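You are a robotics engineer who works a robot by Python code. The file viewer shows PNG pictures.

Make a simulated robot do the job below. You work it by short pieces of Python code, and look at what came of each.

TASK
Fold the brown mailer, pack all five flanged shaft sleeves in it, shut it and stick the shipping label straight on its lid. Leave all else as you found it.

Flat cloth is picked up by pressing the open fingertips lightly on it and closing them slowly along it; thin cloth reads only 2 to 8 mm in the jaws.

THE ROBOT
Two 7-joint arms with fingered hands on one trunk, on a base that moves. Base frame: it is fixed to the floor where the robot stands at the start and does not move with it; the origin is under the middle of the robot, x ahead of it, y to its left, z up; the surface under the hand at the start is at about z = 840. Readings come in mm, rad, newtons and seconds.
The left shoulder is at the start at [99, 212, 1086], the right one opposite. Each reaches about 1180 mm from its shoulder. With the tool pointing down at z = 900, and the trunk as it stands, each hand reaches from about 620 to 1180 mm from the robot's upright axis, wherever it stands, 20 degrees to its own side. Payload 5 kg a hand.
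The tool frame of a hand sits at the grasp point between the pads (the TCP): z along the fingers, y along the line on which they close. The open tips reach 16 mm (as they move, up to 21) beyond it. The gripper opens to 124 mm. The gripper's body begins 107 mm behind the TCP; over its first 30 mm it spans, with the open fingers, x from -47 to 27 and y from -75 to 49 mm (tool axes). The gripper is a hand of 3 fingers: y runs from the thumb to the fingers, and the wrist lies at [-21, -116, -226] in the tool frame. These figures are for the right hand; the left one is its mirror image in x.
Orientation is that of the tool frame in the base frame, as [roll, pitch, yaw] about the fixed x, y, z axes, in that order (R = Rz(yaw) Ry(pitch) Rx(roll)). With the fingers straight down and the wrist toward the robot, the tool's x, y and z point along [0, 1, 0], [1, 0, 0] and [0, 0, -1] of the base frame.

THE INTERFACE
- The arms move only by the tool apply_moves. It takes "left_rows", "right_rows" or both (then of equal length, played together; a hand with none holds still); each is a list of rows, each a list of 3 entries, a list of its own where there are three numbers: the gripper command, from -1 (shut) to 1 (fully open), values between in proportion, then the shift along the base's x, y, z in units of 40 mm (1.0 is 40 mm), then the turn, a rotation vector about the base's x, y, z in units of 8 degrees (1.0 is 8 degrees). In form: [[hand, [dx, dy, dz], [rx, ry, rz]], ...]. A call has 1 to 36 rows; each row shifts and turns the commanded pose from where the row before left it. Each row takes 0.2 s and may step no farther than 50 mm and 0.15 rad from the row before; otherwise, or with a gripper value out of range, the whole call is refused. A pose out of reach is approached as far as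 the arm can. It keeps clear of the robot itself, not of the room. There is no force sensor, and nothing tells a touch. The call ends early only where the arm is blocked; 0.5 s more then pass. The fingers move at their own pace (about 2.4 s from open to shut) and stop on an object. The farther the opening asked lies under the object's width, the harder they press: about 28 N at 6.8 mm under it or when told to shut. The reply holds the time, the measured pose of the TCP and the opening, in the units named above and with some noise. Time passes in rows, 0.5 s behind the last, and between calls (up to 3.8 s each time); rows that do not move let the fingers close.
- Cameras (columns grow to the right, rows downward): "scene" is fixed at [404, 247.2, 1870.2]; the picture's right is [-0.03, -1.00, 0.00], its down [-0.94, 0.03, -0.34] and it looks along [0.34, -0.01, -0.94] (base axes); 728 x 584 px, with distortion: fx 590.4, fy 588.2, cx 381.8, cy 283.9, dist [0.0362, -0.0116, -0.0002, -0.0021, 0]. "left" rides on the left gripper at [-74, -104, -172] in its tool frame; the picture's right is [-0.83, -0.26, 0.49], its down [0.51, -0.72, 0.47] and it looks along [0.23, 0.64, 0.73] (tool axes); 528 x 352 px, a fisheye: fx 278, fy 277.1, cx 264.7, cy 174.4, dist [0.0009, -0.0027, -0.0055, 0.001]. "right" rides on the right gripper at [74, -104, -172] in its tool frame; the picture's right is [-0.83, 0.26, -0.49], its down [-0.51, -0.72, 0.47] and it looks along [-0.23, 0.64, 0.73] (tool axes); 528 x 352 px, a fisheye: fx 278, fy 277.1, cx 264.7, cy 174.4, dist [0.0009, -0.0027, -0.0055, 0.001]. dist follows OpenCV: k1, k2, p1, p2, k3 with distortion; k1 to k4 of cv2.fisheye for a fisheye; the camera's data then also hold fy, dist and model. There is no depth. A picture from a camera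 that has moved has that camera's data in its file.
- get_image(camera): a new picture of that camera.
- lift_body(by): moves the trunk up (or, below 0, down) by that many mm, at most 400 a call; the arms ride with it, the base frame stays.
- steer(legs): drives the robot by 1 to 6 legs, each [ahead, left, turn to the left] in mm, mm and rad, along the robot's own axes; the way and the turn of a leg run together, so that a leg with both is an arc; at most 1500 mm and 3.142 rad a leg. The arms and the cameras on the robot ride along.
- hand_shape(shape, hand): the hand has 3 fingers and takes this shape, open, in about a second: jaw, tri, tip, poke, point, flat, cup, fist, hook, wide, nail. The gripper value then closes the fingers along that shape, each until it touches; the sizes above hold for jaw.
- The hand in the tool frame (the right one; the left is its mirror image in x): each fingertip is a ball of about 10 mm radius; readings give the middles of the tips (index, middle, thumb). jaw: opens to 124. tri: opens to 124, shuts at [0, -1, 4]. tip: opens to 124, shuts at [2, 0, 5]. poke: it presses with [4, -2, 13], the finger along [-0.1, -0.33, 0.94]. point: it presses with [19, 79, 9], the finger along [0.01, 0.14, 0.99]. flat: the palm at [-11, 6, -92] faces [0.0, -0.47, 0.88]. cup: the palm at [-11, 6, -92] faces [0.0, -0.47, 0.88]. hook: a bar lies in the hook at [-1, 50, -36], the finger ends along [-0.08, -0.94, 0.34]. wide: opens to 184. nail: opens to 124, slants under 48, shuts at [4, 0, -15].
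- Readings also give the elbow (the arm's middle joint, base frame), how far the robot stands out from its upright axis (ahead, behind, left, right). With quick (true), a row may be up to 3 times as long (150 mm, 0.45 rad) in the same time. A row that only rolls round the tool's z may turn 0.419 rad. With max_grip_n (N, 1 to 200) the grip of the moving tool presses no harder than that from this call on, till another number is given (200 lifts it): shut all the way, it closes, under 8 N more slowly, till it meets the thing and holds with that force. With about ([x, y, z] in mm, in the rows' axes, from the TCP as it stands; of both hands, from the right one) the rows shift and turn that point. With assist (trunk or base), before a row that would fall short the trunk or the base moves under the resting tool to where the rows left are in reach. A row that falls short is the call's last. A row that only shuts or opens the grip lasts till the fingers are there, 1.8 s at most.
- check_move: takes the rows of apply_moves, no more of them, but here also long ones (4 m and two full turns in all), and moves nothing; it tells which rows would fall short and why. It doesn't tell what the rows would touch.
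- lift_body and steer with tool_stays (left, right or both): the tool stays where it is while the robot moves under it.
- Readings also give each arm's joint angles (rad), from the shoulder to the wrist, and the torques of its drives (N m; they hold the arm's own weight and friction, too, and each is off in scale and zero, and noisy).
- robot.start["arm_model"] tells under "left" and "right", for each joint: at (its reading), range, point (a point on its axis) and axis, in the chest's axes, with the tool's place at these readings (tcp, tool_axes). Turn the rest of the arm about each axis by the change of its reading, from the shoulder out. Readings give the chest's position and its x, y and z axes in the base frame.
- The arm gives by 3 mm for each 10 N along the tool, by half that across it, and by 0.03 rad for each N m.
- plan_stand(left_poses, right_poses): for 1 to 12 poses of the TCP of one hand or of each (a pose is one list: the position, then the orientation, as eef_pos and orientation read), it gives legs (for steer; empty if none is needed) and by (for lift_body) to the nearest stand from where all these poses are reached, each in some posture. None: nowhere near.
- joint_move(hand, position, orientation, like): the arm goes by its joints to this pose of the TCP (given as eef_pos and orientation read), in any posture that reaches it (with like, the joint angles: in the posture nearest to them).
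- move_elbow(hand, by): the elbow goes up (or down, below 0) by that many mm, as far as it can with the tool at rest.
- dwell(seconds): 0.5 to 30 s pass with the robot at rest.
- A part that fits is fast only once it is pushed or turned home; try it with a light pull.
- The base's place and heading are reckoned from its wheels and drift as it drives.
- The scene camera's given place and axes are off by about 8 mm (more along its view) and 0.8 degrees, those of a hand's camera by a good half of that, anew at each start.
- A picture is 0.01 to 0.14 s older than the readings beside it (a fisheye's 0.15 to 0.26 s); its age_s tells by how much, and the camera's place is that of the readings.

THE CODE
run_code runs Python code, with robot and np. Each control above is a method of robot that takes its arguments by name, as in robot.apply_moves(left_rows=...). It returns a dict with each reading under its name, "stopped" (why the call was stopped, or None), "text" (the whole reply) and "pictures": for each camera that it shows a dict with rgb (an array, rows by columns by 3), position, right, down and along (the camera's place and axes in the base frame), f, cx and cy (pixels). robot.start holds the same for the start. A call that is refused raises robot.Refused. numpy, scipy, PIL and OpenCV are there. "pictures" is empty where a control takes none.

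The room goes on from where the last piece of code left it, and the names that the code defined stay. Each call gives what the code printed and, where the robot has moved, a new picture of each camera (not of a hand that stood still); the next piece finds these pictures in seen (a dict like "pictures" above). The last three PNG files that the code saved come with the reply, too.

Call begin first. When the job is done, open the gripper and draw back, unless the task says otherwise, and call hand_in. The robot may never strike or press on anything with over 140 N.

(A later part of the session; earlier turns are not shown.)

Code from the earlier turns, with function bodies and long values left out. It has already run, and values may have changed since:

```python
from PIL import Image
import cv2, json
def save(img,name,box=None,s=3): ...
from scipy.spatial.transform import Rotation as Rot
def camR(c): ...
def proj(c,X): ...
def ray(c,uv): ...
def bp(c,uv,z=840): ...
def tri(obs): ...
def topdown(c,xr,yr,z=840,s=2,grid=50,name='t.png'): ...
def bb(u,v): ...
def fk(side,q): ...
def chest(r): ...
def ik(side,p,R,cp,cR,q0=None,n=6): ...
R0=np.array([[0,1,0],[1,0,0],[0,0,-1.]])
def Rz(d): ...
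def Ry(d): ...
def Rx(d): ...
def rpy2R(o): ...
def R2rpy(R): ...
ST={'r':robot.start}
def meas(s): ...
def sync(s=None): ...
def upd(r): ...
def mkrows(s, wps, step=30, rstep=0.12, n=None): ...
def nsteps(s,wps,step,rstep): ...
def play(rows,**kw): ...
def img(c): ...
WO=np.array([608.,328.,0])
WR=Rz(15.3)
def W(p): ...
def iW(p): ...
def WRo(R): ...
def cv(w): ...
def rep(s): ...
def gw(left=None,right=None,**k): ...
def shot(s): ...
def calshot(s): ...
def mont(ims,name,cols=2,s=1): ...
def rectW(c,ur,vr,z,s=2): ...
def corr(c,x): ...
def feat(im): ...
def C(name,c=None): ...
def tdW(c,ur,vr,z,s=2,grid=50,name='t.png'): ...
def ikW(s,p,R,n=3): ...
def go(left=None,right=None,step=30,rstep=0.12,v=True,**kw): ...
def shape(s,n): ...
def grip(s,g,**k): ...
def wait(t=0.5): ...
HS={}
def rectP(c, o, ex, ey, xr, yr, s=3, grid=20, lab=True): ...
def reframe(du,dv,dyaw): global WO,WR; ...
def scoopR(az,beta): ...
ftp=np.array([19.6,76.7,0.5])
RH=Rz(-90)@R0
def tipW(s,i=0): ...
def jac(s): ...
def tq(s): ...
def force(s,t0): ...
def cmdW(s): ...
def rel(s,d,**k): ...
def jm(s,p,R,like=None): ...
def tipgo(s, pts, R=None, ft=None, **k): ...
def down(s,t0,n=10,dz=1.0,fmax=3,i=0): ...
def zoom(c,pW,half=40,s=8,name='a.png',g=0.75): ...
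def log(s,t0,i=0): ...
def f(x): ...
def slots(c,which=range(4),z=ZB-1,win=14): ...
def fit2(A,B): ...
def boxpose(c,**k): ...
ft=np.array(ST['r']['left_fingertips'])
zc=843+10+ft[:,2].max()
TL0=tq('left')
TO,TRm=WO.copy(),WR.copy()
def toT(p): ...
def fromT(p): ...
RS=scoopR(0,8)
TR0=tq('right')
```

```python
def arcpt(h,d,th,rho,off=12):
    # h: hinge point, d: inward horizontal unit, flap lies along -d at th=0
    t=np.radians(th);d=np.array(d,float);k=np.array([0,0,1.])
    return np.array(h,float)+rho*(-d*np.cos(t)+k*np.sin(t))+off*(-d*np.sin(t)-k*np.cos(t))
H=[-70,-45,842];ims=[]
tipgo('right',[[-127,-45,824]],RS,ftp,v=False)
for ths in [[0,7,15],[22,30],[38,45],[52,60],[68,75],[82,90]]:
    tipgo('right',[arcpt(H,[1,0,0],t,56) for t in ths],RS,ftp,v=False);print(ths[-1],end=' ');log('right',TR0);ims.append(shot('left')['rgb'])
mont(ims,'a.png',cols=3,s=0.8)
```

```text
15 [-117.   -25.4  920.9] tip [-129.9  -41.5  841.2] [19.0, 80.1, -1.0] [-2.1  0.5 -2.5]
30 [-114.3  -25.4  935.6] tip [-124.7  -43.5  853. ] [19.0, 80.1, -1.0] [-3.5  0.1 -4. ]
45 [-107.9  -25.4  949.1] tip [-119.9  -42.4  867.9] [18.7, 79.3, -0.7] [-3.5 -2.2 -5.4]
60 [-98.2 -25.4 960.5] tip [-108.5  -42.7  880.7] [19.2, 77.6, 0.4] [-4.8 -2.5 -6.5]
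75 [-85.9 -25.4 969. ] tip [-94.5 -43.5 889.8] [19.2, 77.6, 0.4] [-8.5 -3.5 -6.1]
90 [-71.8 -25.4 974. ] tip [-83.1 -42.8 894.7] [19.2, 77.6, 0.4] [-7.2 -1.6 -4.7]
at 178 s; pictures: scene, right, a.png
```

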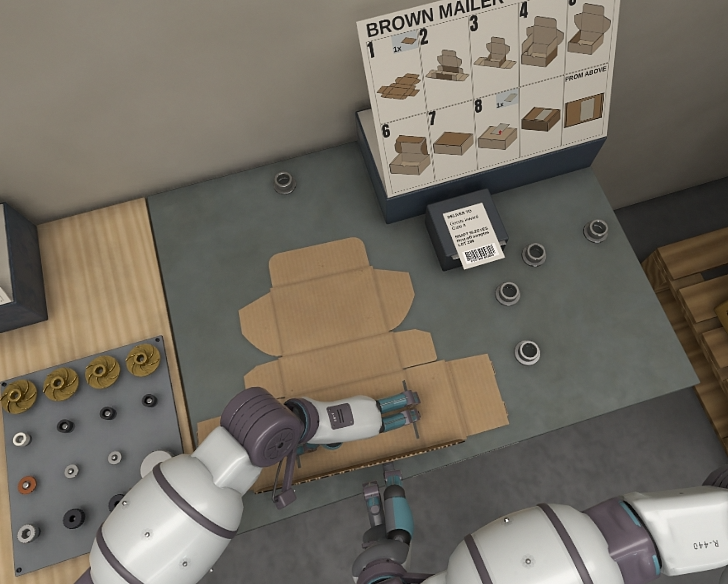

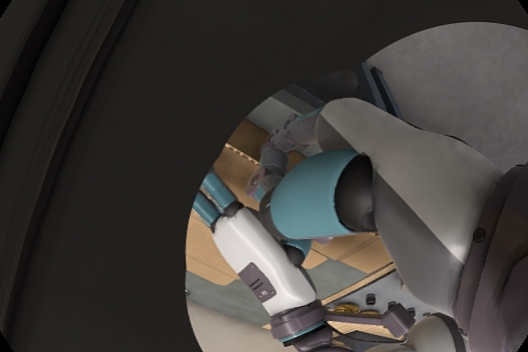

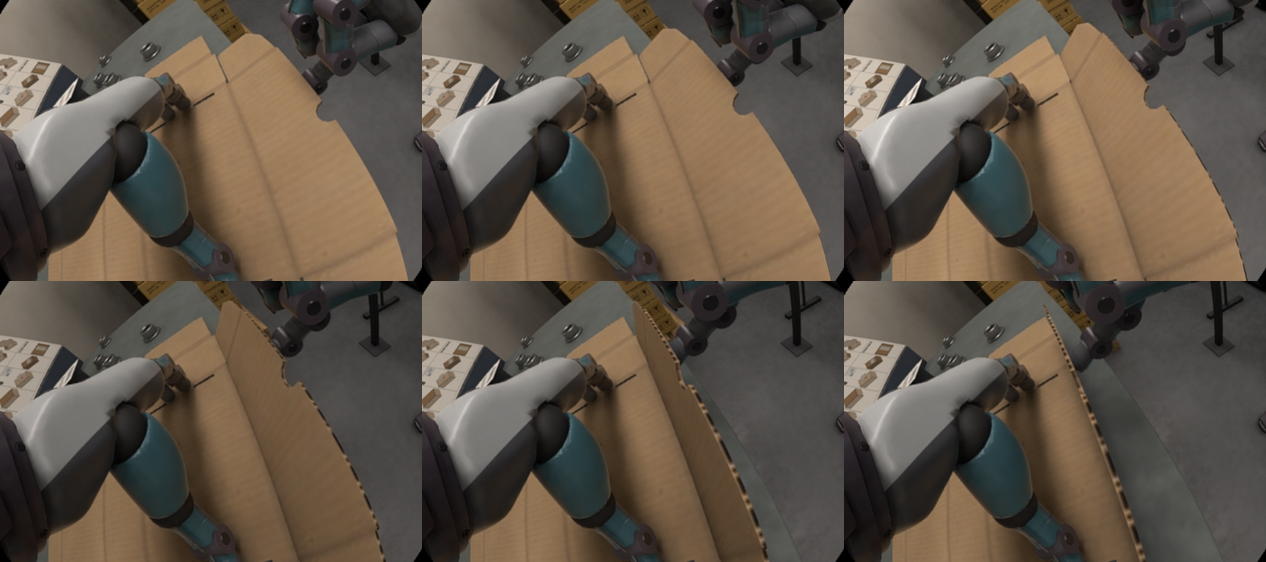

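```python
def rotab(p,ax,deg):
    R=Rot.from_rotvec(np.array(ax,float)*np.radians(deg)).as_matrix();T=np.eye(4);T[:3,:3]=R;T[:3,3]=np.array(p)-R@np.array(p,float);return T
ANG=dict(F=0,B=0,FL=0,FR=0,BL=0,BR=0,L=0,R=0,L1=0,R1=0,L2=0,R2=0,lid=0,WL=0,WR=0,T=0)
def panels(a=None,z=841.7):
    A=dict(ANG);A.update(a or {});P={};T={}
    T['base']=np.eye(4);P['base']=[(-70,-107.5),(70,-107.5),(70,107.5),(-70,107.5)]
    T['F']=rotab([-70,0,z],[0,1,0],A['F']);P['F']=[(-70,-104.5),(-141,-104.5),(-141,-10),(-131,0),(-141,10),(-141,104.5),(-70,104.5)]
    T['B']=rotab([70,0,z],[0,-1,0],A['B']);P['B']=[(70,-104.5),(144,-104.5),(144,104.5),(70,104.5)]
    T['lid']=T['B']@rotab([144,0,z],[0,-1,0],A['lid']);P['lid']=[(144,-97.5),(277,-97.5),(277,97.5),(144,97.5)]
    T['T']=T['lid']@rotab([277,0,z],[0,-1,0],A['T']);P['T']=[(277,-93),(328,-93),(341,-87),(346,-74),(346,74),(341,87),(328,93),(277,93)]
    for s,n in [(1,'L'),(-1,'R')]:
        T['F'+n]=T['F']@rotab([0,s*104.5,z],[s,0,0],A['F'+n]);P['F'+n]=[(-73,s*104.5),(-73,s*171),(-124,s*171),(-137,s*146),(-139,s*104.5)]
        T['B'+n]=T['B']@rotab([0,s*104.5,z],[s,0,0],A['B'+n]);P['B'+n]=[(73,s*104.5),(73,s*171),(124,s*171),(137,s*146),(140,s*104.5)]
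        T['W'+n]=T['lid']@rotab([0,s*97.5,z],[s,0,0],A['W'+n]);P['W'+n]=[(145,s*97.5),(150,s*116),(163,s*134),(182,s*150),(203,s*162),(249,s*162),(271,s*97.5)]
        T[n]=rotab([0,s*107.5,z],[s,0,0],A[n]);P[n]=[(-70.5,s*107.5),(-70.5,s*182),(70.5,s*182),(70.5,s*107.5)]
        T[n+'1']=T[n]@rotab([0,s*182,z],[s,0,0],A[n+'1']);P[n+'1']=[(-66.5,s*182),(-66.5,s*188),(66.5,s*188),(66.5,s*182)]
        T[n+'2']=T[n+'1']@rotab([0,s*188,z],[s,0,0],A[n+'2']);P[n+'2']=[(-66.5,s*188),(-63.5,s*259.5),(63.5,s*259.5),(66.5,s*188)]
    return {k:(np.c_[np.array(v),np.full(len(v),z),np.ones(len(v))]@T[k].T)[:,:3] for k,v in P.items()},T
def overlay(c,sets,s=2,box=None,name='a.png',g=0.8,only=None):
    im=(255*(c['rgb']/255.)**g).astype(np.uint8);im=np.ascontiguousarray(np.array(Image.fromarray(im).resize((im.shape[1]*s,im.shape[0]*s),Image.LANCZOS)))
    cols=[(255,0,0),(0,255,0),(0,160,255),(255,255,0),(255,0,255)]
    for j,a in enumerate(sets):
        for k,v in panels(a)[0].items():
            if only and k not in only:continue
            pts=np.vstack([np.linspace(v[i],v[(i+1)%len(v)],8) for i in range(len(v))])
            uv=(proj(c,WO+pts@WR.T)+0.5)*s-0.5;cv2.polylines(im,[np.round(uv*16).astype(np.int32)],True,cols[j],1,cv2.LINE_AA,4)
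    if box:im=im[box[1]*s:box[3]*s,box[0]*s:box[2]*s]
    if name:Image.fromarray(im).save(name)
    return im
tipgo('right',[arcpt(H,[1,0,0],75,56),[-150,-45,890]],RS,ftp,v=False,step=15);wait(1)
_=overlay(C('left'),[{'F':45},{'F':60},{'F':75}],only=['base','F','FR','R','R2'])
```

```text
at 181 s; pictures: scene, right, a.png
```

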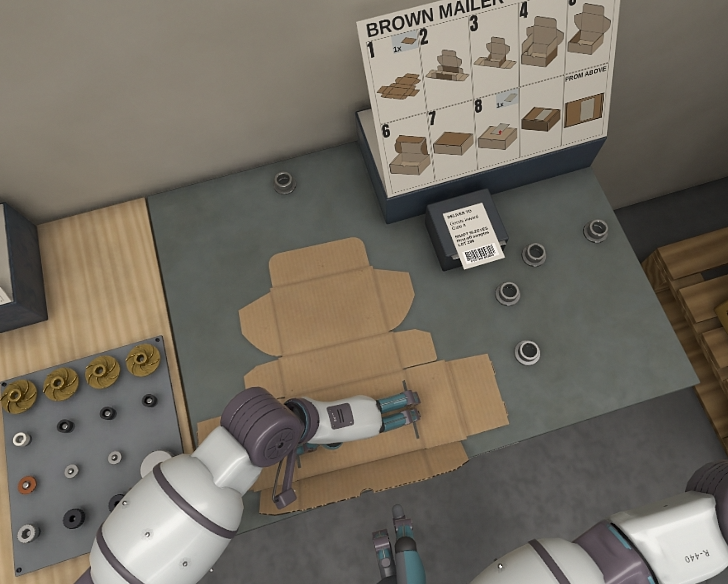

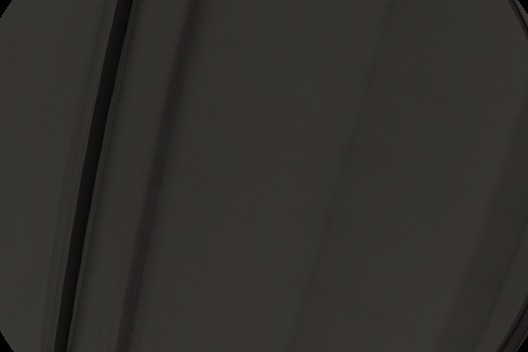

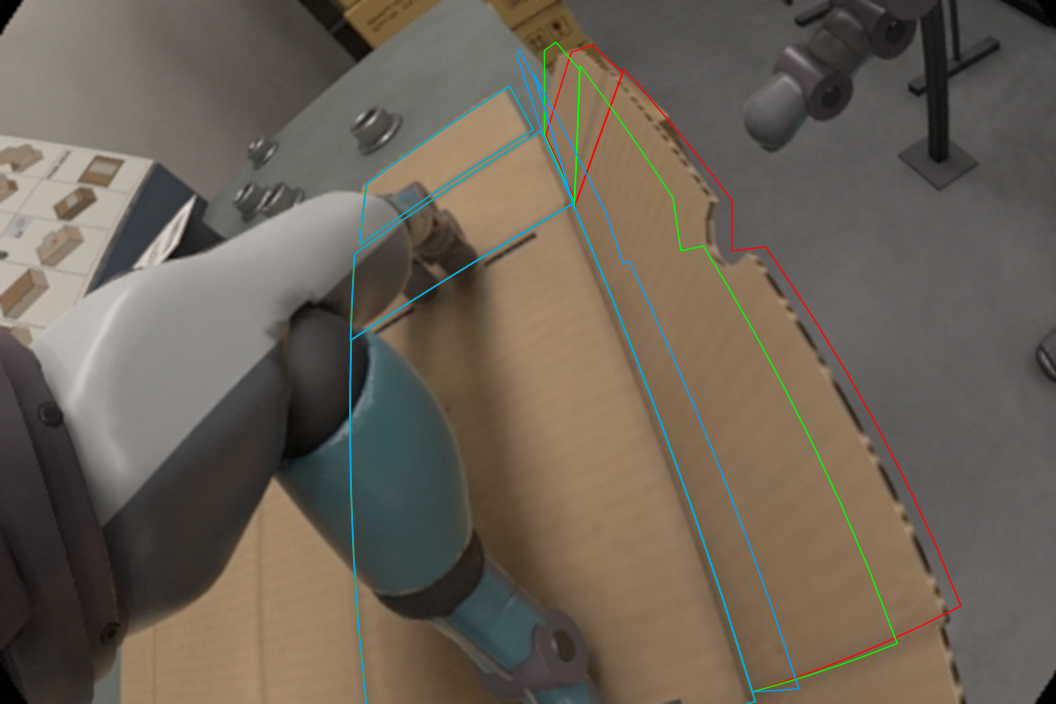

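```python
rel('left',[0,0,60],step=15,v=False);gw(left=([120,200,1010],RH,None))
shape('left','point');wait(1.5);print(ST['r']['left_fingertips'])
fpl=np.array([-19.6,76.7,0.5])
RLs=scoopR(-90,8)
for tp in [[310,68,875],[70,68,1075],[-140,68,950]]:print(ikW('left',np.array(tp)-RLs@fpl,RLs,n=4))
RP=Rz(90)@R0
for tp in [[-105,-20,900],[-45,0,853],[40,-200,853]]:print(ikW('right',np.array(tp)-RP@ftp,RP,n=4))
```

```text
left pW [ 119.8  203.1 1008.7] err [-0.2  3.1 -1.3] rot [-0.1 -0.1 -0.2] open 183.6 q [ 2.27  0.56 -1.32  0.92  2.06 -1.6  -1.17] elb [-275.  417. 1124.]
[[-18.4, 78.2, 0.2], [14.2, -9.3, -69.8], [-23.2, 36.8, -32.7]]
(np.float64(25.9), array([ 2.17,  0.11, -0.88,  0.16,  1.66, -1.54,  1.61]), array([[-214.,  220., 1090.],
       [ 227.,  260., 1096.]]))
(np.float64(0.0), array([ 2.13,  0.65, -0.97,  1.38,  2.  , -1.58,  2.37]), array([[-303.,  459., 1077.],
       [  29.,  265., 1297.]]))
(np.float64(0.0), array([ 1.64,  0.91, -0.64,  2.09,  1.9 , -1.46,  2.62]), array([[-428.,  551.,  941.],
       [-181.,  265., 1172.]]))
(np.float64(0.0), array([ 1.92,  0.81, -1.11,  1.85,  1.78, -1.31, -0.54]), array([[-316., -555., 1002.],
       [ -64., -213., 1126.]]))
(np.float64(0.0), array([ 1.9 ,  0.71, -1.16,  1.67,  1.75, -1.28, -0.65]), array([[-291., -517.,  984.],
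       [  -4., -193., 1079.]]))
(np.float64(0.0), array([ 1.94,  0.83, -1.15,  1.33,  1.91, -1.43, -1.08]), array([[-322., -564., 1010.],
       [  81., -393., 1079.]]))
at 188 s; pictures: scene, left
```

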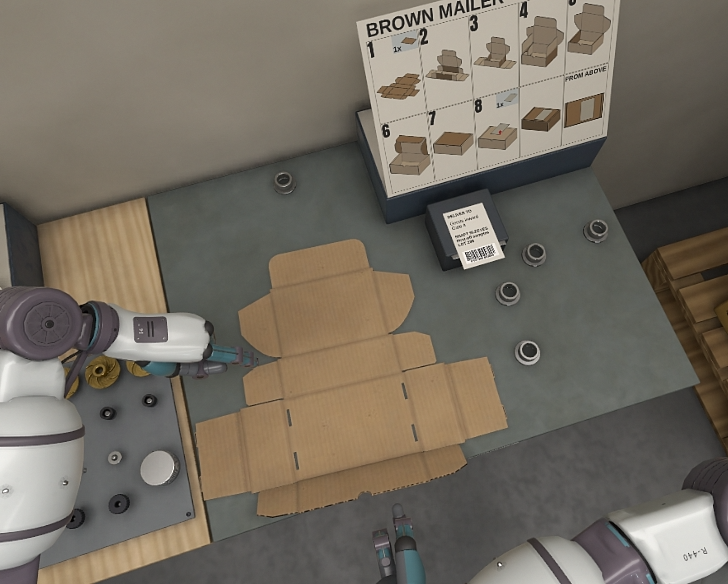

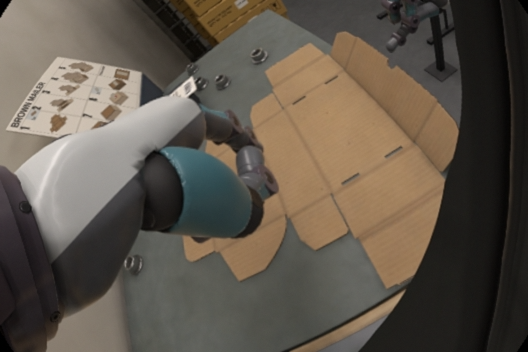

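```python
pl=boxpose(C('left'),win=14);ps=boxpose(C('scene'),win=14)
reframe(*ps)
print(iW(ST['r']['chest position']),ST['r']['chest axes'])
r=upd(robot.lift_body(by=-100,tool_stays='both'));print(r['stopped'],iW(r['chest position']),r['chest axes'],r['stands out']);rep('left');rep('right');sync()
for tp in [[310,68,875],[70,68,1075],[-140,68,950]]:print(ikW('left',np.array(tp)-RLs@fpl,RLs,n=4))
```

```text
{0: [32.3, 105.2], 1: [-41.3, 105.2], 2: [32.0, -100.5], 3: [-42.0, -100.2]}
pose [-4.8  2.4 -0.1]
{0: [34.0, 105.5], 1: [-39.3, 105.8], 2: [33.7, -99.5], 3: [-39.7, -99.2]}
pose [-2.8  3.2 -0.1]
[-695.91775684  -40.11940141 1096.2       ] [[0.7815, 0.1996, -0.5911], [-0.2475, 0.9689, 0.0], [0.5727, 0.1463, 0.8066]]
None [-670.59420194  -39.71005165  997.        ] [[0.7283, 0.1861, -0.6595], [-0.2475, 0.9689, 0.0], [0.639, 0.1632, 0.7517]] [988.0, 305.0, 519.0, 489.0]
left pW [ 120.2  199.6 1009.9] err [-2.3  2.6 -0.1] rot [ 0.1 -0.3 -0. ] open 119.0 q [ 2.48  0.56 -1.3   0.93  2.09 -1.69 -1.08] elb [-260.  411. 1073.]
right pW [-136.5  -27.9  963.9] err [ 0.4  0.9 -2.1] rot [ 0.1 -0.   0.4] open 0.2 q [ 2.52  0.5  -1.43  2.39  1.14 -1.84 -1.32] elb [-213. -433. 1091.]
(np.float64(13.8), array([ 2.37,  0.11, -0.91,  0.16,  1.71, -1.66,  1.68]), array([[-191.,  220., 1041.],
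       [ 247.,  263., 1095.]]))
(np.float64(0.0), array([ 2.38,  0.64, -1.  ,  1.34,  2.09, -1.64,  2.44]), array([[-279.,  453., 1040.],
       [  29.,  265., 1297.]]))
(np.float64(0.0), array([ 1.98,  0.95, -0.72,  2.08,  2.07, -1.47,  2.72]), array([[-391.,  561.,  917.],
       [-181.,  265., 1172.]]))
at 190 s; pictures: scene
```

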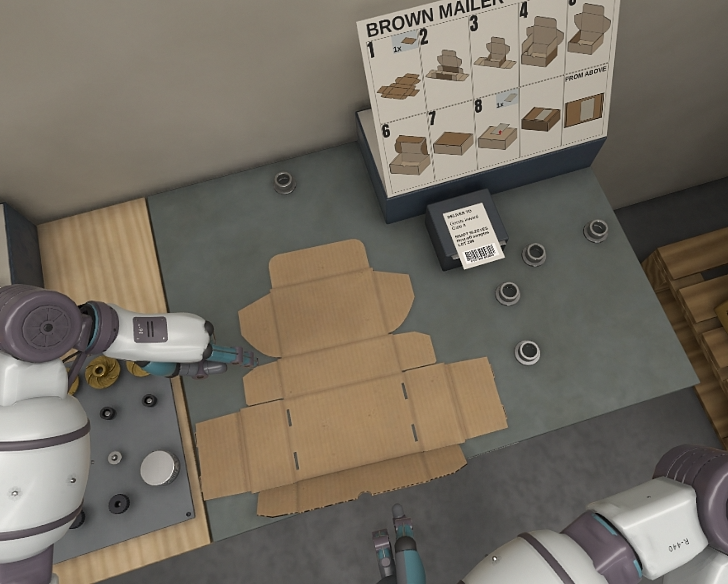

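```python
r=upd(robot.lift_body(by=100,tool_stays='both'));sync()
gw(right=([-100,-160,1060],None,None))
e,q,_=ikW('right',np.array([-60,-230,1000]),RP,n=4);print(e,q)
jm('right',[-60,-230,1000],RP,like=[1.92,0.81,-1.11,1.85,1.78,-1.31,-0.54])
gw(left=([40,200,1010],RH,None))
r=upd(robot.steer(legs=[[70,0,0]]));print(r['stopped'],r['robot x, y, heading']);sync()
gw(right=([0,-200,980],Rz(60)@R0,None));wait()
pl=boxpose(C('left'),win=14);pr=boxpose(C('right'),win=14);ps=boxpose(C('scene'),win=14)
for tp in [[310,68,875],[70,68,1075],[-140,68,950]]:print(ikW('left',np.array(tp)-RLs@fpl,RLs,n=4))
```

```text
right pW [ -99.1 -158.  1061.2] err [0.9 2.  1.2] rot [0. 0. 0.] open 0.2 q [ 2.44  0.87 -1.5   2.41  1.08 -1.62 -1.6 ] elb [-330. -580. 1173.]
0.0 [ 2.06  0.96 -1.09  1.72  1.99 -1.47 -0.72]
right pW [ -61.3 -231.3 1000.5] err [-1.3 -1.3  0.5] rot [-0.1  0.2 -0.2] open 0.2 q [ 1.99  0.93 -0.98  1.72  1.94 -1.52 -0.7 ] elb [-348. -602. 1041.]
left pW [  39.8  203.  1010.2] err [-0.2  3.   0.2] rot [ 0.1 -0.4  0.2] open 119.0 q [ 2.24  0.75 -1.31  1.3   2.07 -1.52 -1.  ] elb [-332.  491. 1114.]
None [-155.7, 127.4, 0.249]
right pW [-6.000e-01 -1.990e+02  9.789e+02] err [-0.6  1.  -1.1] rot [-0.1  0.2  0.1] open 0.2 q [ 1.97  1.01 -1.01  1.95  1.65 -1.31 -0.09] elb [-305. -626. 1041.]
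{0: [35.3, 103.8], 1: [-38.3, 103.8], 2: [35.3, -101.2], 3: [-38.0, -101.5]}
pose [-1.4  1.2  0.1]
{0: [38.0, 99.5], 1: [-35.0, 99.2], 2: [39.0, -105.5], 3: [-35.0, -105.5]}
pose [ 1.8 -3.1  0.1]
{0: [36.7, 102.5], 1: [-36.3, 102.5], 2: [37.0, -102.5], 3: [-36.7, -102.5]}
pose [ 0.2  0.  -0. ]
(np.float64(0.0), array([ 2.1 ,  0.36, -1.21,  0.67,  2.02, -1.5 ,  1.82]), array([[-167.,  333., 1053.],
       [ 269.,  265., 1097.]]))
(np.float64(0.0), array([ 2.38,  0.85, -1.38,  1.62,  2.27, -1.33,  2.35]), array([[-299.,  527., 1155.],
       [  29.,  265., 1297.]]))
(np.float64(0.0), array([ 2.06,  1.2 , -1.2 ,  2.27,  2.11, -1.12,  2.55]), array([[-431.,  617., 1071.],
       [-181.,  265., 1172.]]))
at 201 s; pictures: scene, right, left
```

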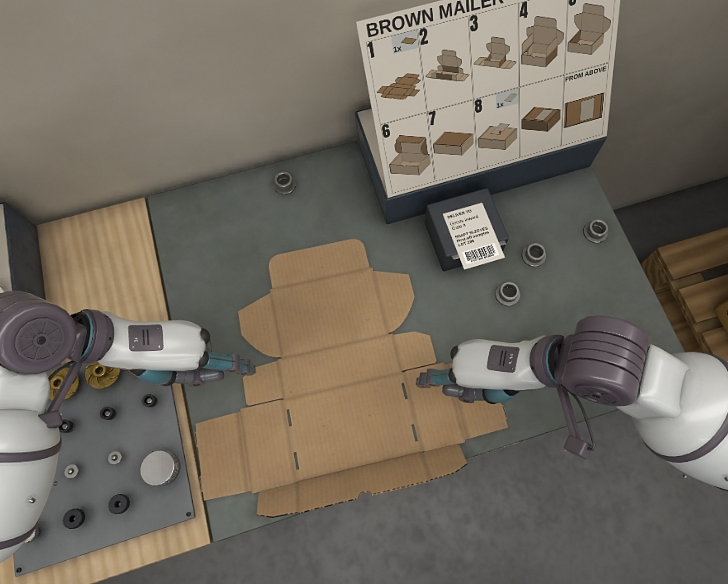

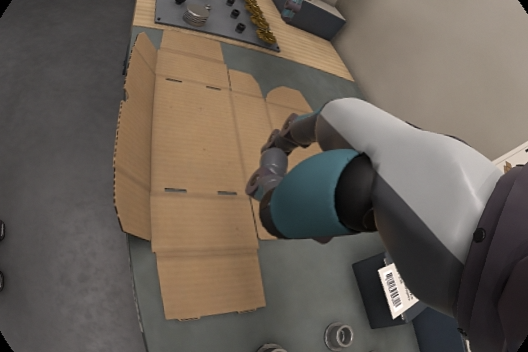

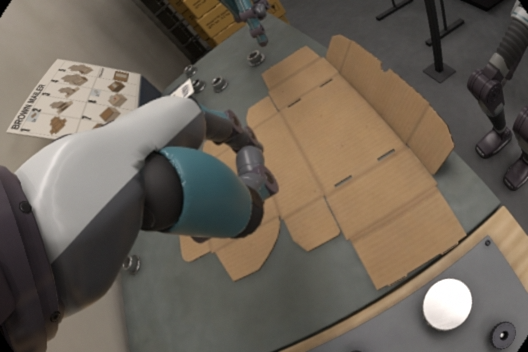

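```python
cS=C('scene')
print('pump sign corner',iW(bp(cS,[47,320],840)[0]),'table edge',fromT([-206,0,840]))
jm('left',np.array([170,190,960])-RLs@fpl,RLs,like=[2.2,0.6,-1.25,1.2,2.1,-1.45,2.1])
tipgo('left',[[310,135,900],[310,125,872]],RLs,fpl,step=25)
def arcin(h,d,th,rho,off=11):return arcpt(h,d,th,rho,-off)
HF=[-70,-15,842]
p0=arcin(HF,[1,0,0],56,55)
tipgo('right',[p0+[10,0,50],p0],RP,ftp,step=25)
TR0=tq('right')
tipgo('right',[arcin(HF,[1,0,0],t,55) for t in [48,42,36,30,24]],RP,ftp);log('right',TR0)
```

```text
pump sign corner [310.15596134 500.37694357 840.        ] table edge [-111.01094245   -4.31038302  840.        ]
left pW [ 150.1  179.5 1034.5] err [-0.3 -0.4 -1.5] rot [-0.1 -0.2  0.2] open 119.0 q [ 2.09  0.81 -1.17  1.28  2.12 -1.51  2.04] elb [-281.  514. 1066.]
left pW [290.8 114.5 947.8] err [ 0.4 -0.3 -0.2] rot [0.  0.1 0.1] open 119.0 q [ 2.1   0.39 -1.21  0.6   2.03 -1.56  1.74] elb [-173.  345. 1059.]
right pW [-70.4 -91.9 891.9] err [ 1.6 -0.2 -2.3] rot [-0.3  0.2 -0.1] open 0.2 q [ 1.84  0.85 -1.06  2.01  1.72 -1.3  -0.44] elb [-262. -573.  985.]
right pW [-94.5 -92.2 874.2] err [ 1.7 -0.5 -0.7] rot [ 0.1  0.2 -0.2] open 0.2 q [ 1.82  0.88 -1.08  2.08  1.7  -1.25 -0.41] elb [-274. -585.  981.]
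[-96.2 -91.7 874.9] tip [-113.2  -14.1  874.1] [19.0, 78.0, 0.3] [ 1.  -0.9  4.6]
at 212 s; pictures: scene, right, left
```

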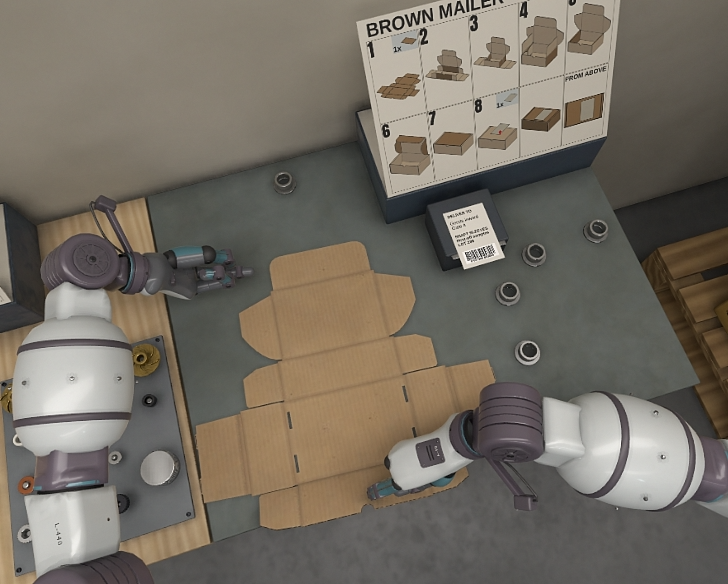

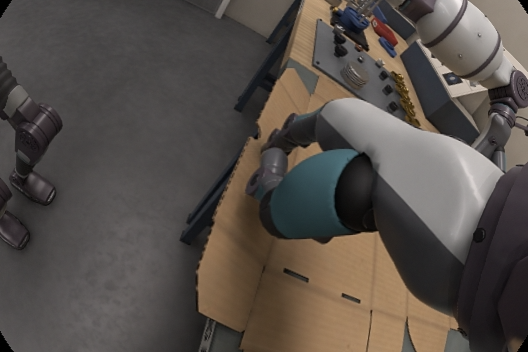

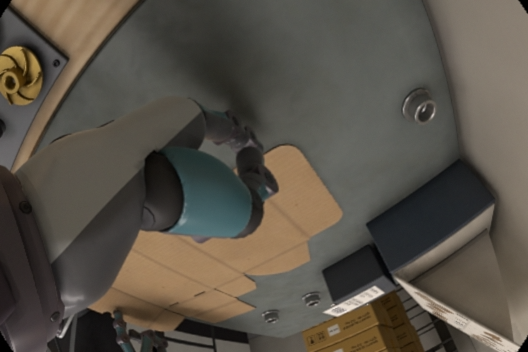

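```python
tipgo('right',[arcin(HF,[1,0,0],t,55) for t in [18,12,6]],RP,ftp,v=False);log('right',TR0)
wait()
def ovl(c,name=None,**k):return overlay(c,[{}],name=name,**k)
a=ovl(C('left'),box=(150,100,400,352),s=3);b=ovl(C('scene'),box=(180,220,430,472),s=3);mont([a,b],'a.png')
```

```text
[-103.9  -91.7  859.2] tip [-121.6  -13.8  858.2] [19.0, 78.0, 0.3] [ 0.9 -0.7  7.8]
at 213 s; pictures: scene, right, a.png
```

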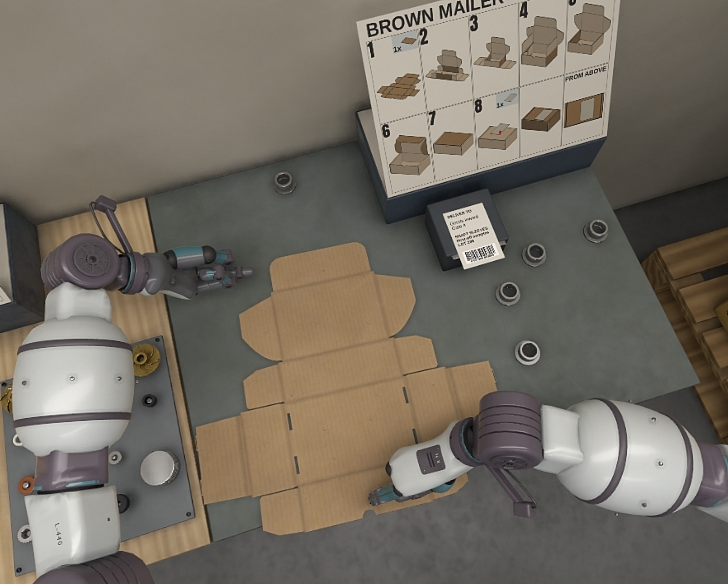

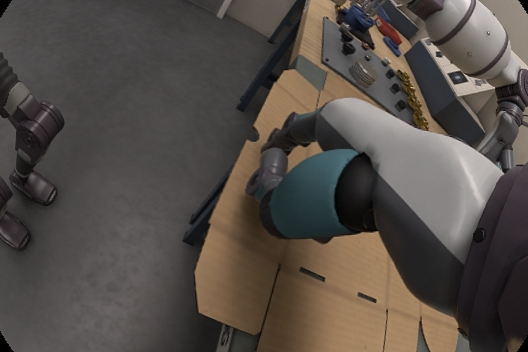

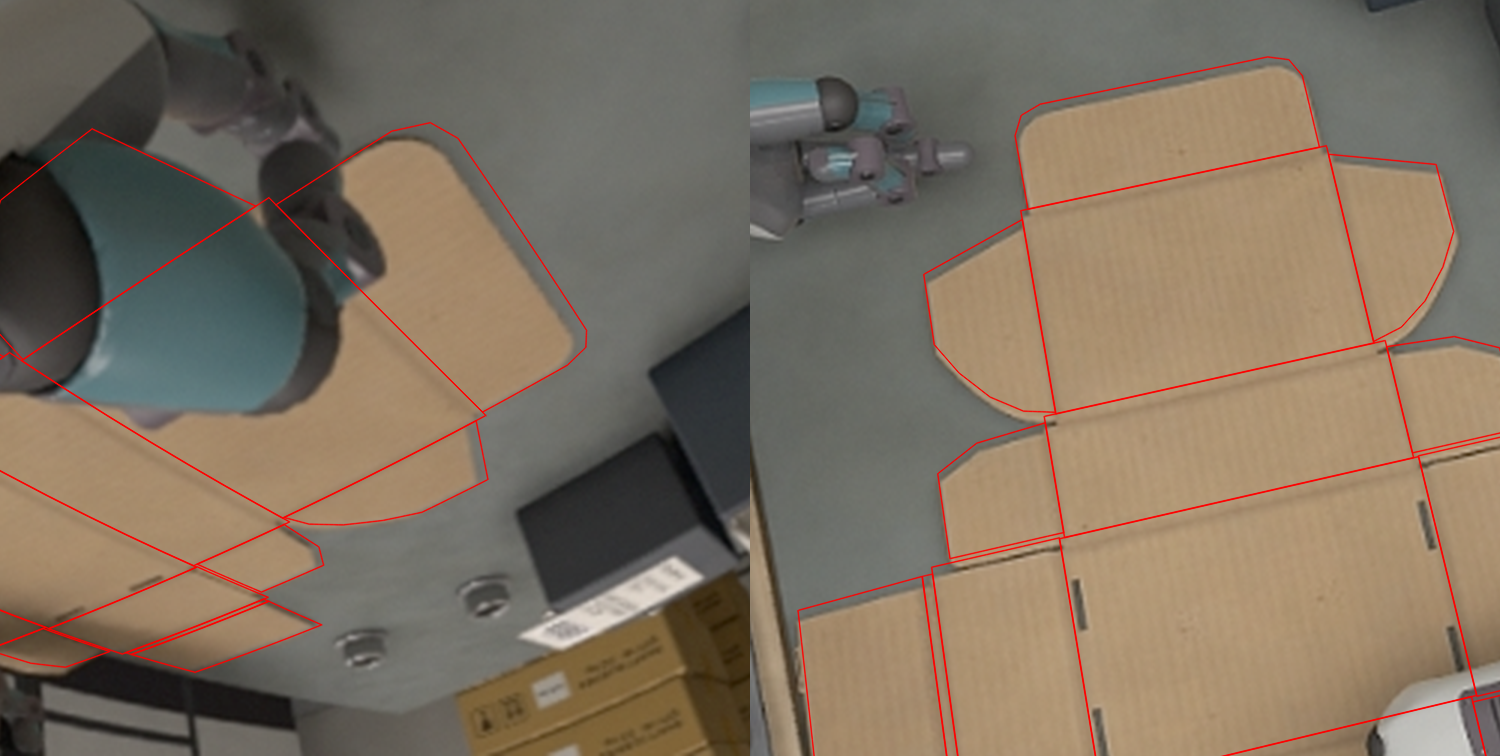

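```python
tipgo('right',[arcin(HF,[1,0,0],t,55) for t in [20,35,50,62]]+[[-70,-60,980]],RP,ftp,v=False)
gw(right=([0,-200,980],Rz(70)@R0,None),v=False);wait()
pr=boxpose(C('right'),win=14);ps=boxpose(C('scene'),win=14);reframe(*ps)
_=overlay(C('right'),[{'F':20},{'F':35},{'F':50}],only=['base','F','FR'],s=3,box=(60,0,330,352))
```

```text
{0: [32.3, 101.2], 1: [-41.7, 101.2], 2: [32.7, -103.8], 3: [-41.7, -103.5]}
pose [-4.6 -1.2  0. ]
{0: [29.7, 102.5], 1: [-43.7, 102.5], 2: [29.3, -102.8], 3: [-44.7, -102.5]}
pose [-7.3 -0.1 -0.2]
at 217 s; pictures: scene, right, a.png
```

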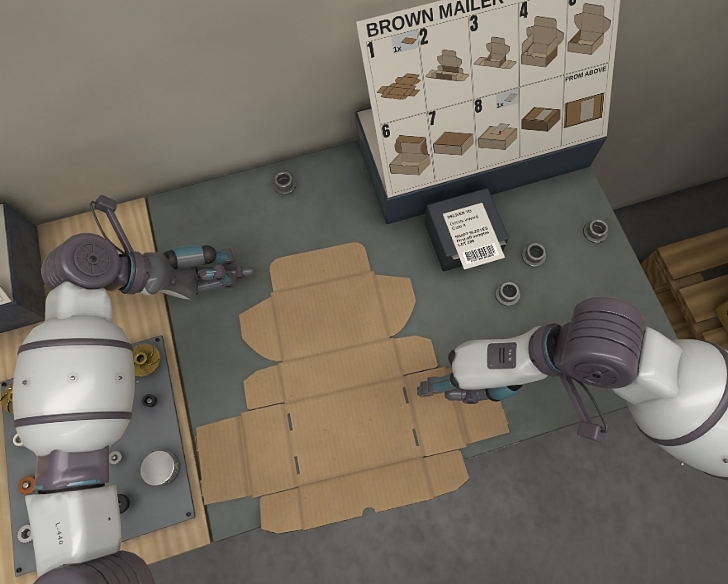

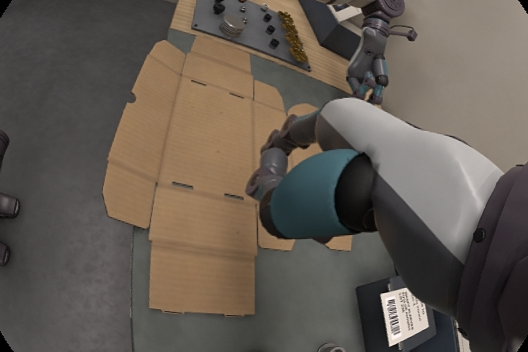

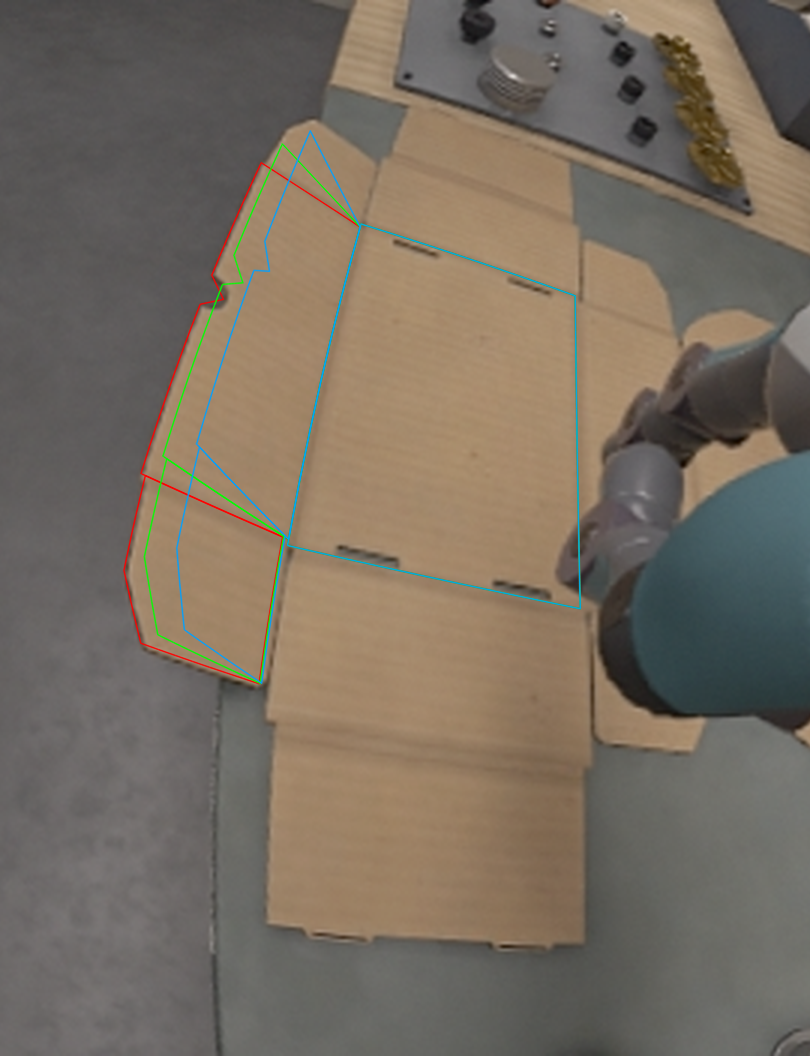

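```python
LOG=[]
def upd(r):
    d=dict(ST['r']);d.update(r);ST['r']=d
    LOG.append({k:d[k] for k in ['time_s','left_joint angles','left_joint torques','right_joint angles','right_joint torques','chest axes','left_eef_pos','right_eef_pos']})
    return r
tipgo('left',[[300,150,920],[170,190,980]],RLs,fpl,v=False)
jm('left',[80,200,1010],RH,like=[2.24,0.75,-1.31,1.3,2.07,-1.52,-1.])
shape('left','wide')
r=upd(robot.steer(legs=[[-70,0,0]]));print(r['stopped'],r['robot x, y, heading']);sync()
RS=scoopR(0,8)
jm('right',np.array([-150,-170,990])-RS@ftp,RS,like=[2.33,0.87,-1.28,2.4,1.25,-1.74,-1.62])
gw(left=([35,60,920],RH,None));wait()
pl=boxpose(C('left'),win=14);ps=boxpose(C('scene'),win=14)
```

```text
left pW [  79.9  199.9 1010.3] err [-0.1 -0.1  0.3] rot [-0.1  0.1 -0.1] open 119.0 q [ 2.17  0.8  -1.2   1.43  2.04 -1.53 -0.92] elb [-270.  508. 1091.]
None [-222.1, 107.9, 0.243]
right pW [-139.5 -150.6 1066.3] err [ 0.3 -0.2  0.3] rot [0.1 0.1 0. ] open 0.1 q [ 2.33  0.82 -1.3   2.5   1.12 -1.8  -1.54] elb [-297. -562. 1138.]
left pW [ 36.7  61.8 922. ] err [1.7 1.8 2. ] rot [ 0.1  0.1 -0.1] open 184.0 q [ 2.11  0.63 -1.27  1.44  1.93 -1.36 -0.83] elb [-285.  444. 1052.]
{0: [37.0, 101.2], 1: [-36.7, 101.2], 2: [37.0, -104.2], 3: [-36.3, -104.2]}
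pose [ 0.2 -1.5  0. ]
{0: [32.0, 102.8], 1: [-36.7, 102.5], 2: [36.7, -102.5], 3: [-37.0, -102.5]}
pose [-1.2  0.1  0.6]
at 231 s; pictures: scene, right, left
```

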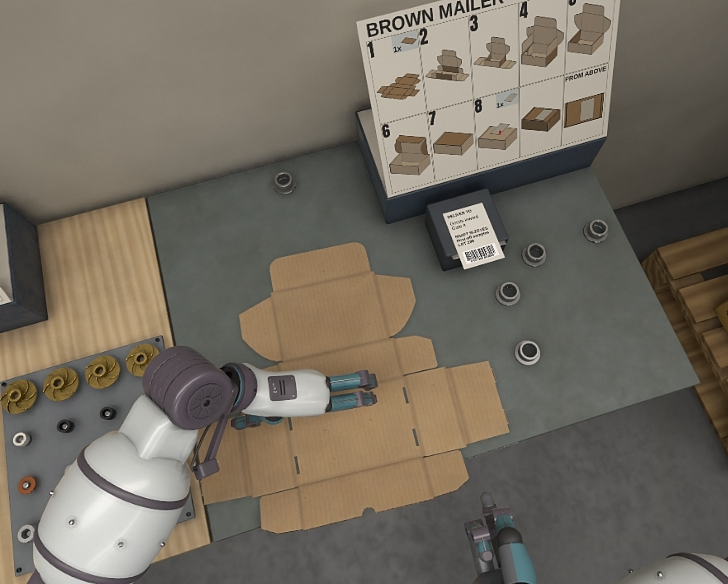

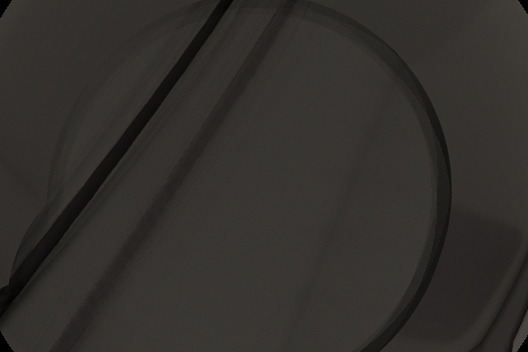

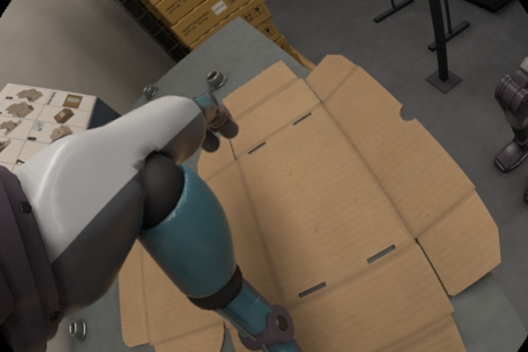

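```python
def press(s,f=15,dz=2,n=12,i=0,v=False):
    rel(s,[0,0,-1],v=False);t0=tq(s)
    for j in range(n):
        rel(s,[0,0,-dz],v=False);F=force(s,t0)
        if F[2]>f:break
    print('press',s,np.round(cmdW(s),1),np.round(tipW(s,i),1),np.round(F,1));return t0
gw(left=[([35,0,880],RH,None),([35,0,841],RH,None)],step=15,v=False)
TL0=press('left',15)
H=[-70,-35,842]
tipgo('right',[[-175,-50,900],[-168,-35,842],[-128,-35,842]],RS,ftp,step=15);TR0=tq('right')
for ths in [[19,30,45],[60,75,90],[100,110,120]]:
    tipgo('right',[arcpt(H,[1,0,0],t,56) for t in ths],RS,ftp,v=False);print(ths[-1],np.round(arcpt(H,[1,0,0],ths[-1],56),1),end=' ');log('right',TR0)
c1=C('left')
tipgo('right',[arcpt(H,[1,0,0],t,56) for t in [105,90,75,60]]+[[-150,-35,885]],RS,ftp,v=False);wait(1)
a=overlay(c1,[{'F':105},{'F':120},{'F':135}],only=['base','F'],s=2,box=(180,0,528,352),name=None)
b=overlay(C('left'),[{'F':60},{'F':75},{'F':90}],only=['base','F'],s=2,box=(180,0,528,352),name=None);mont([a,b],'a.png')
```

```text
press left [ 35.  -0. 822.] [  26.6 -100.8  852.5] [ 0.8  2.1 16.6]
right pW [-116.7  -16.   916.9] err [ 1.1 -0.6 -1.1] rot [ 0.   0.  -0.1] open 0.1 q [ 2.39  0.46 -1.79  2.34  0.86 -1.65 -1.18] elb [-212. -416. 1153.]
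45 [-118.1  -35.   873.1] [-107.9  -15.4  949.1] tip [-117.4  -33.7  869.7] [18.8, 80.0, -0.7] [-0.8 -1.3 -0.9]
90 [-82. -35. 898.] [-71.8 -15.4 974. ] tip [-84.5 -34.5 894.8] [19.0, 79.5, 0.5] [-3.1  0.4 -5.2]
120 [-52.4 -35.  896.5] [-42.2 -15.4 972.5] tip [-53.3 -34.5 900.1] [18.6, 74.3, 0.8] [-6.1 -0.9 -2.7]
at 249 s; pictures: scene, right, left, a.png
```

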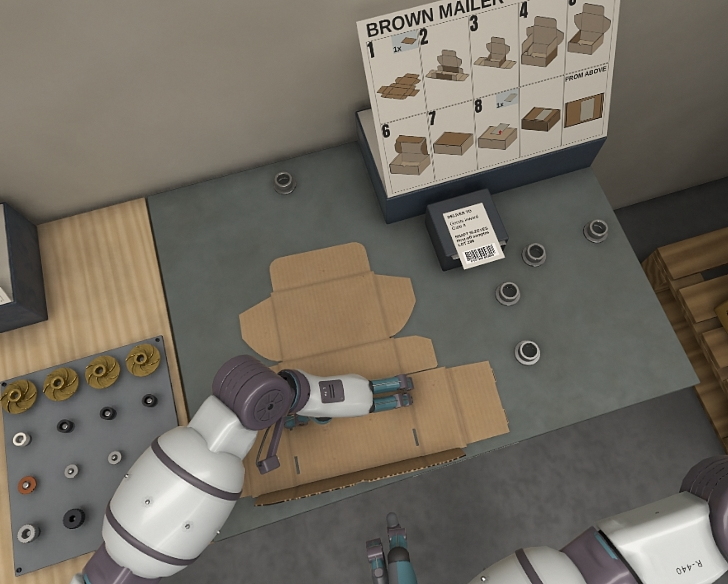

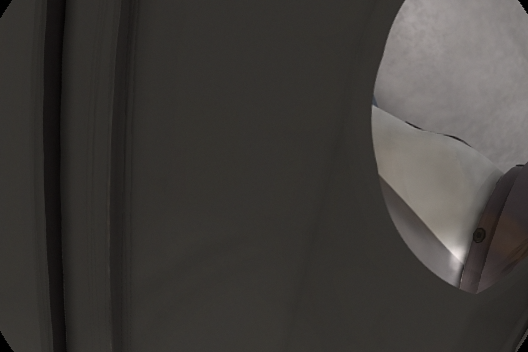

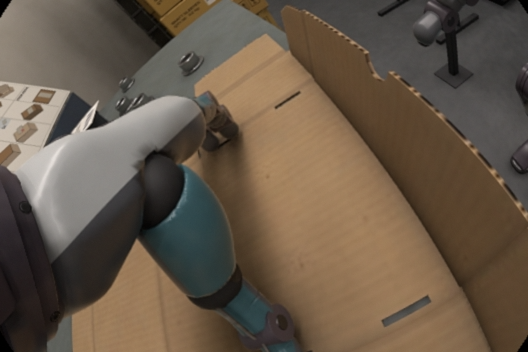

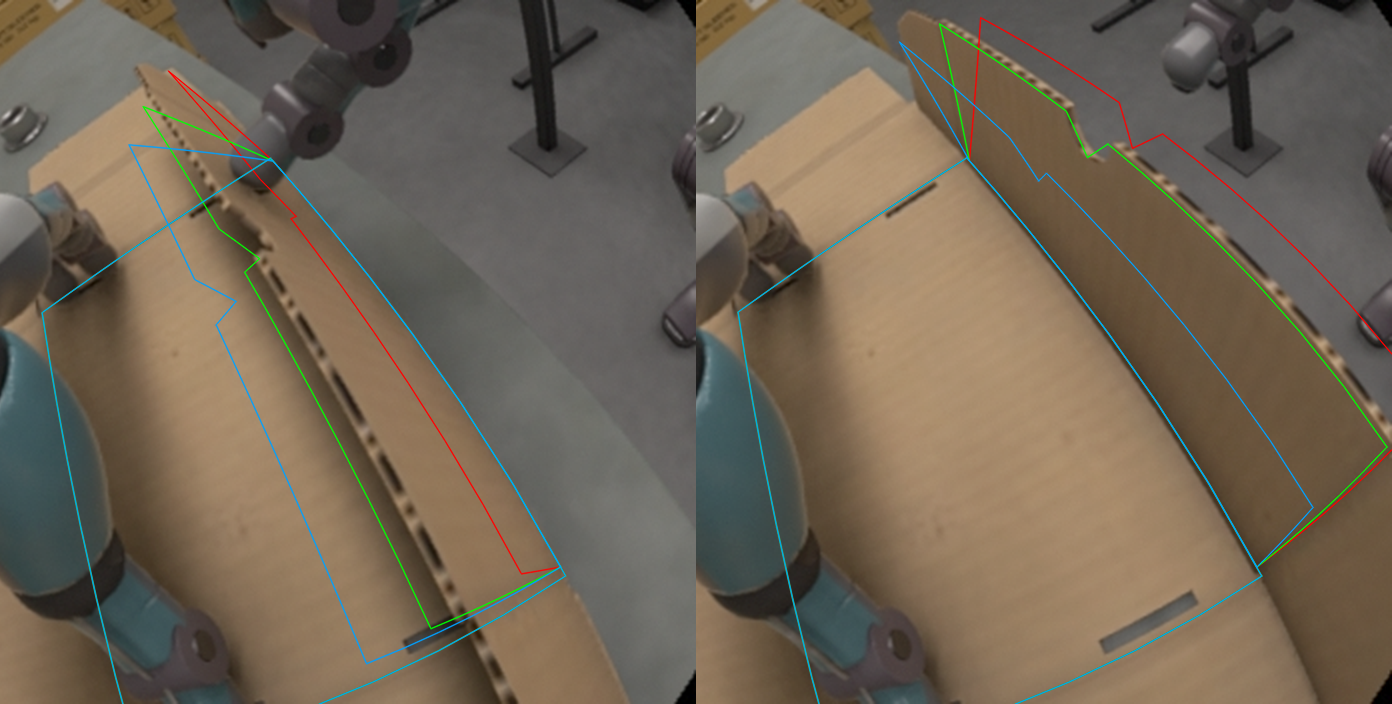

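```python
def fold(s,H,d,ths,rho,R,ft,hold=0,back=(),**k):
    tipgo(s,[arcpt(H,d,t,rho) for t in ths],R,ft,v=False,**k)
    if hold:wait(hold)
fold('right',H,[1,0,0],[60,75,90,100,110,120],56,RS,ftp,hold=12);log('right',TR0)
c1=C('left')
tipgo('right',[arcpt(H,[1,0,0],t,56) for t in [105,90,75,60]]+[[-150,-35,885]],RS,ftp,v=False);wait(1)
c2=C('left');wait(10);c3=C('left')
a=overlay(c1,[{'F':105},{'F':120},{'F':135}],only=['F'],s=2,box=(230,0,480,252),name=None)
b=[overlay(c,[{'F':60},{'F':75},{'F':90}],only=['F'],s=2,box=(230,0,480,252),name=None) for c in (c2,c3)];mont([a]+b,'a.png',cols=3)
```

```text
[-42.2 -15.4 972.5] tip [-54.6 -33.9 894.1] [19.0, 78.2, 0.3] [-3.7 -2.2 -1.9]
at 275 s; pictures: scene, right, a.png
```

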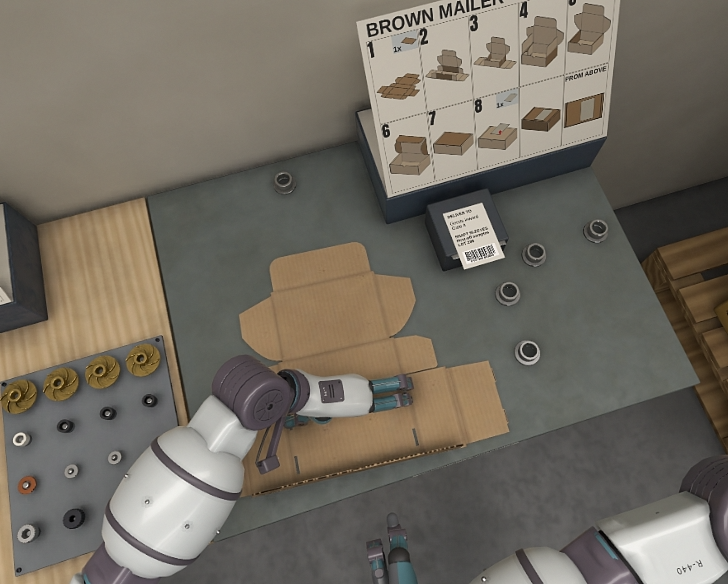

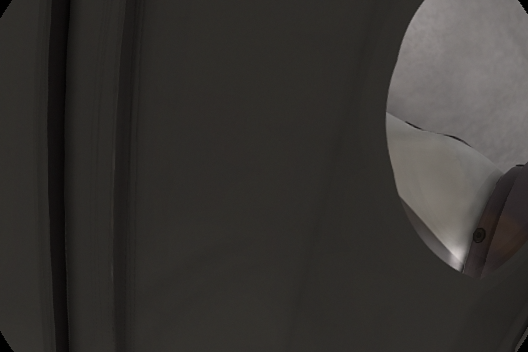

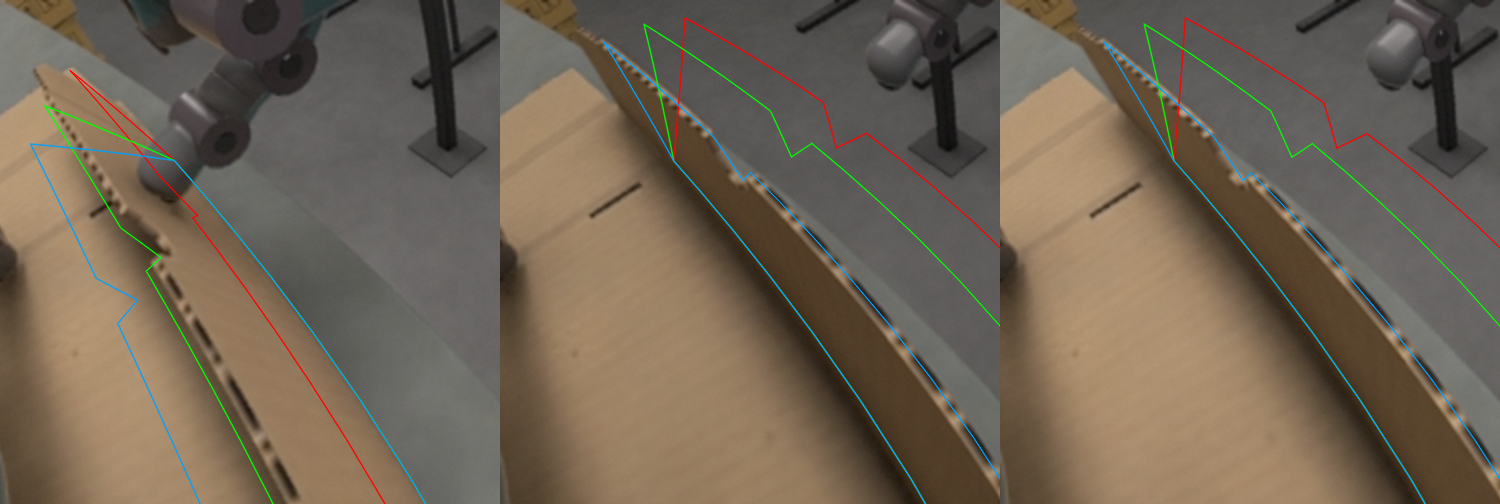

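```python
ims=[]
for k in [('flat',1),('hook',1),('jaw',-1)]:
    c,(p,R),ft=HS[k];c=dict(c);c['rgb']=(255*(c['rgb']/255.)**0.6).astype(np.uint8)
    im=rectP(c,p+R[:,0]*15,R[:,1],R[:,2],(-100,150),(-170,30),s=2.2)
    ims.append(im)
mont(ims,'a.png',cols=3)
```

```text
at 275 s; pictures: a.png
```

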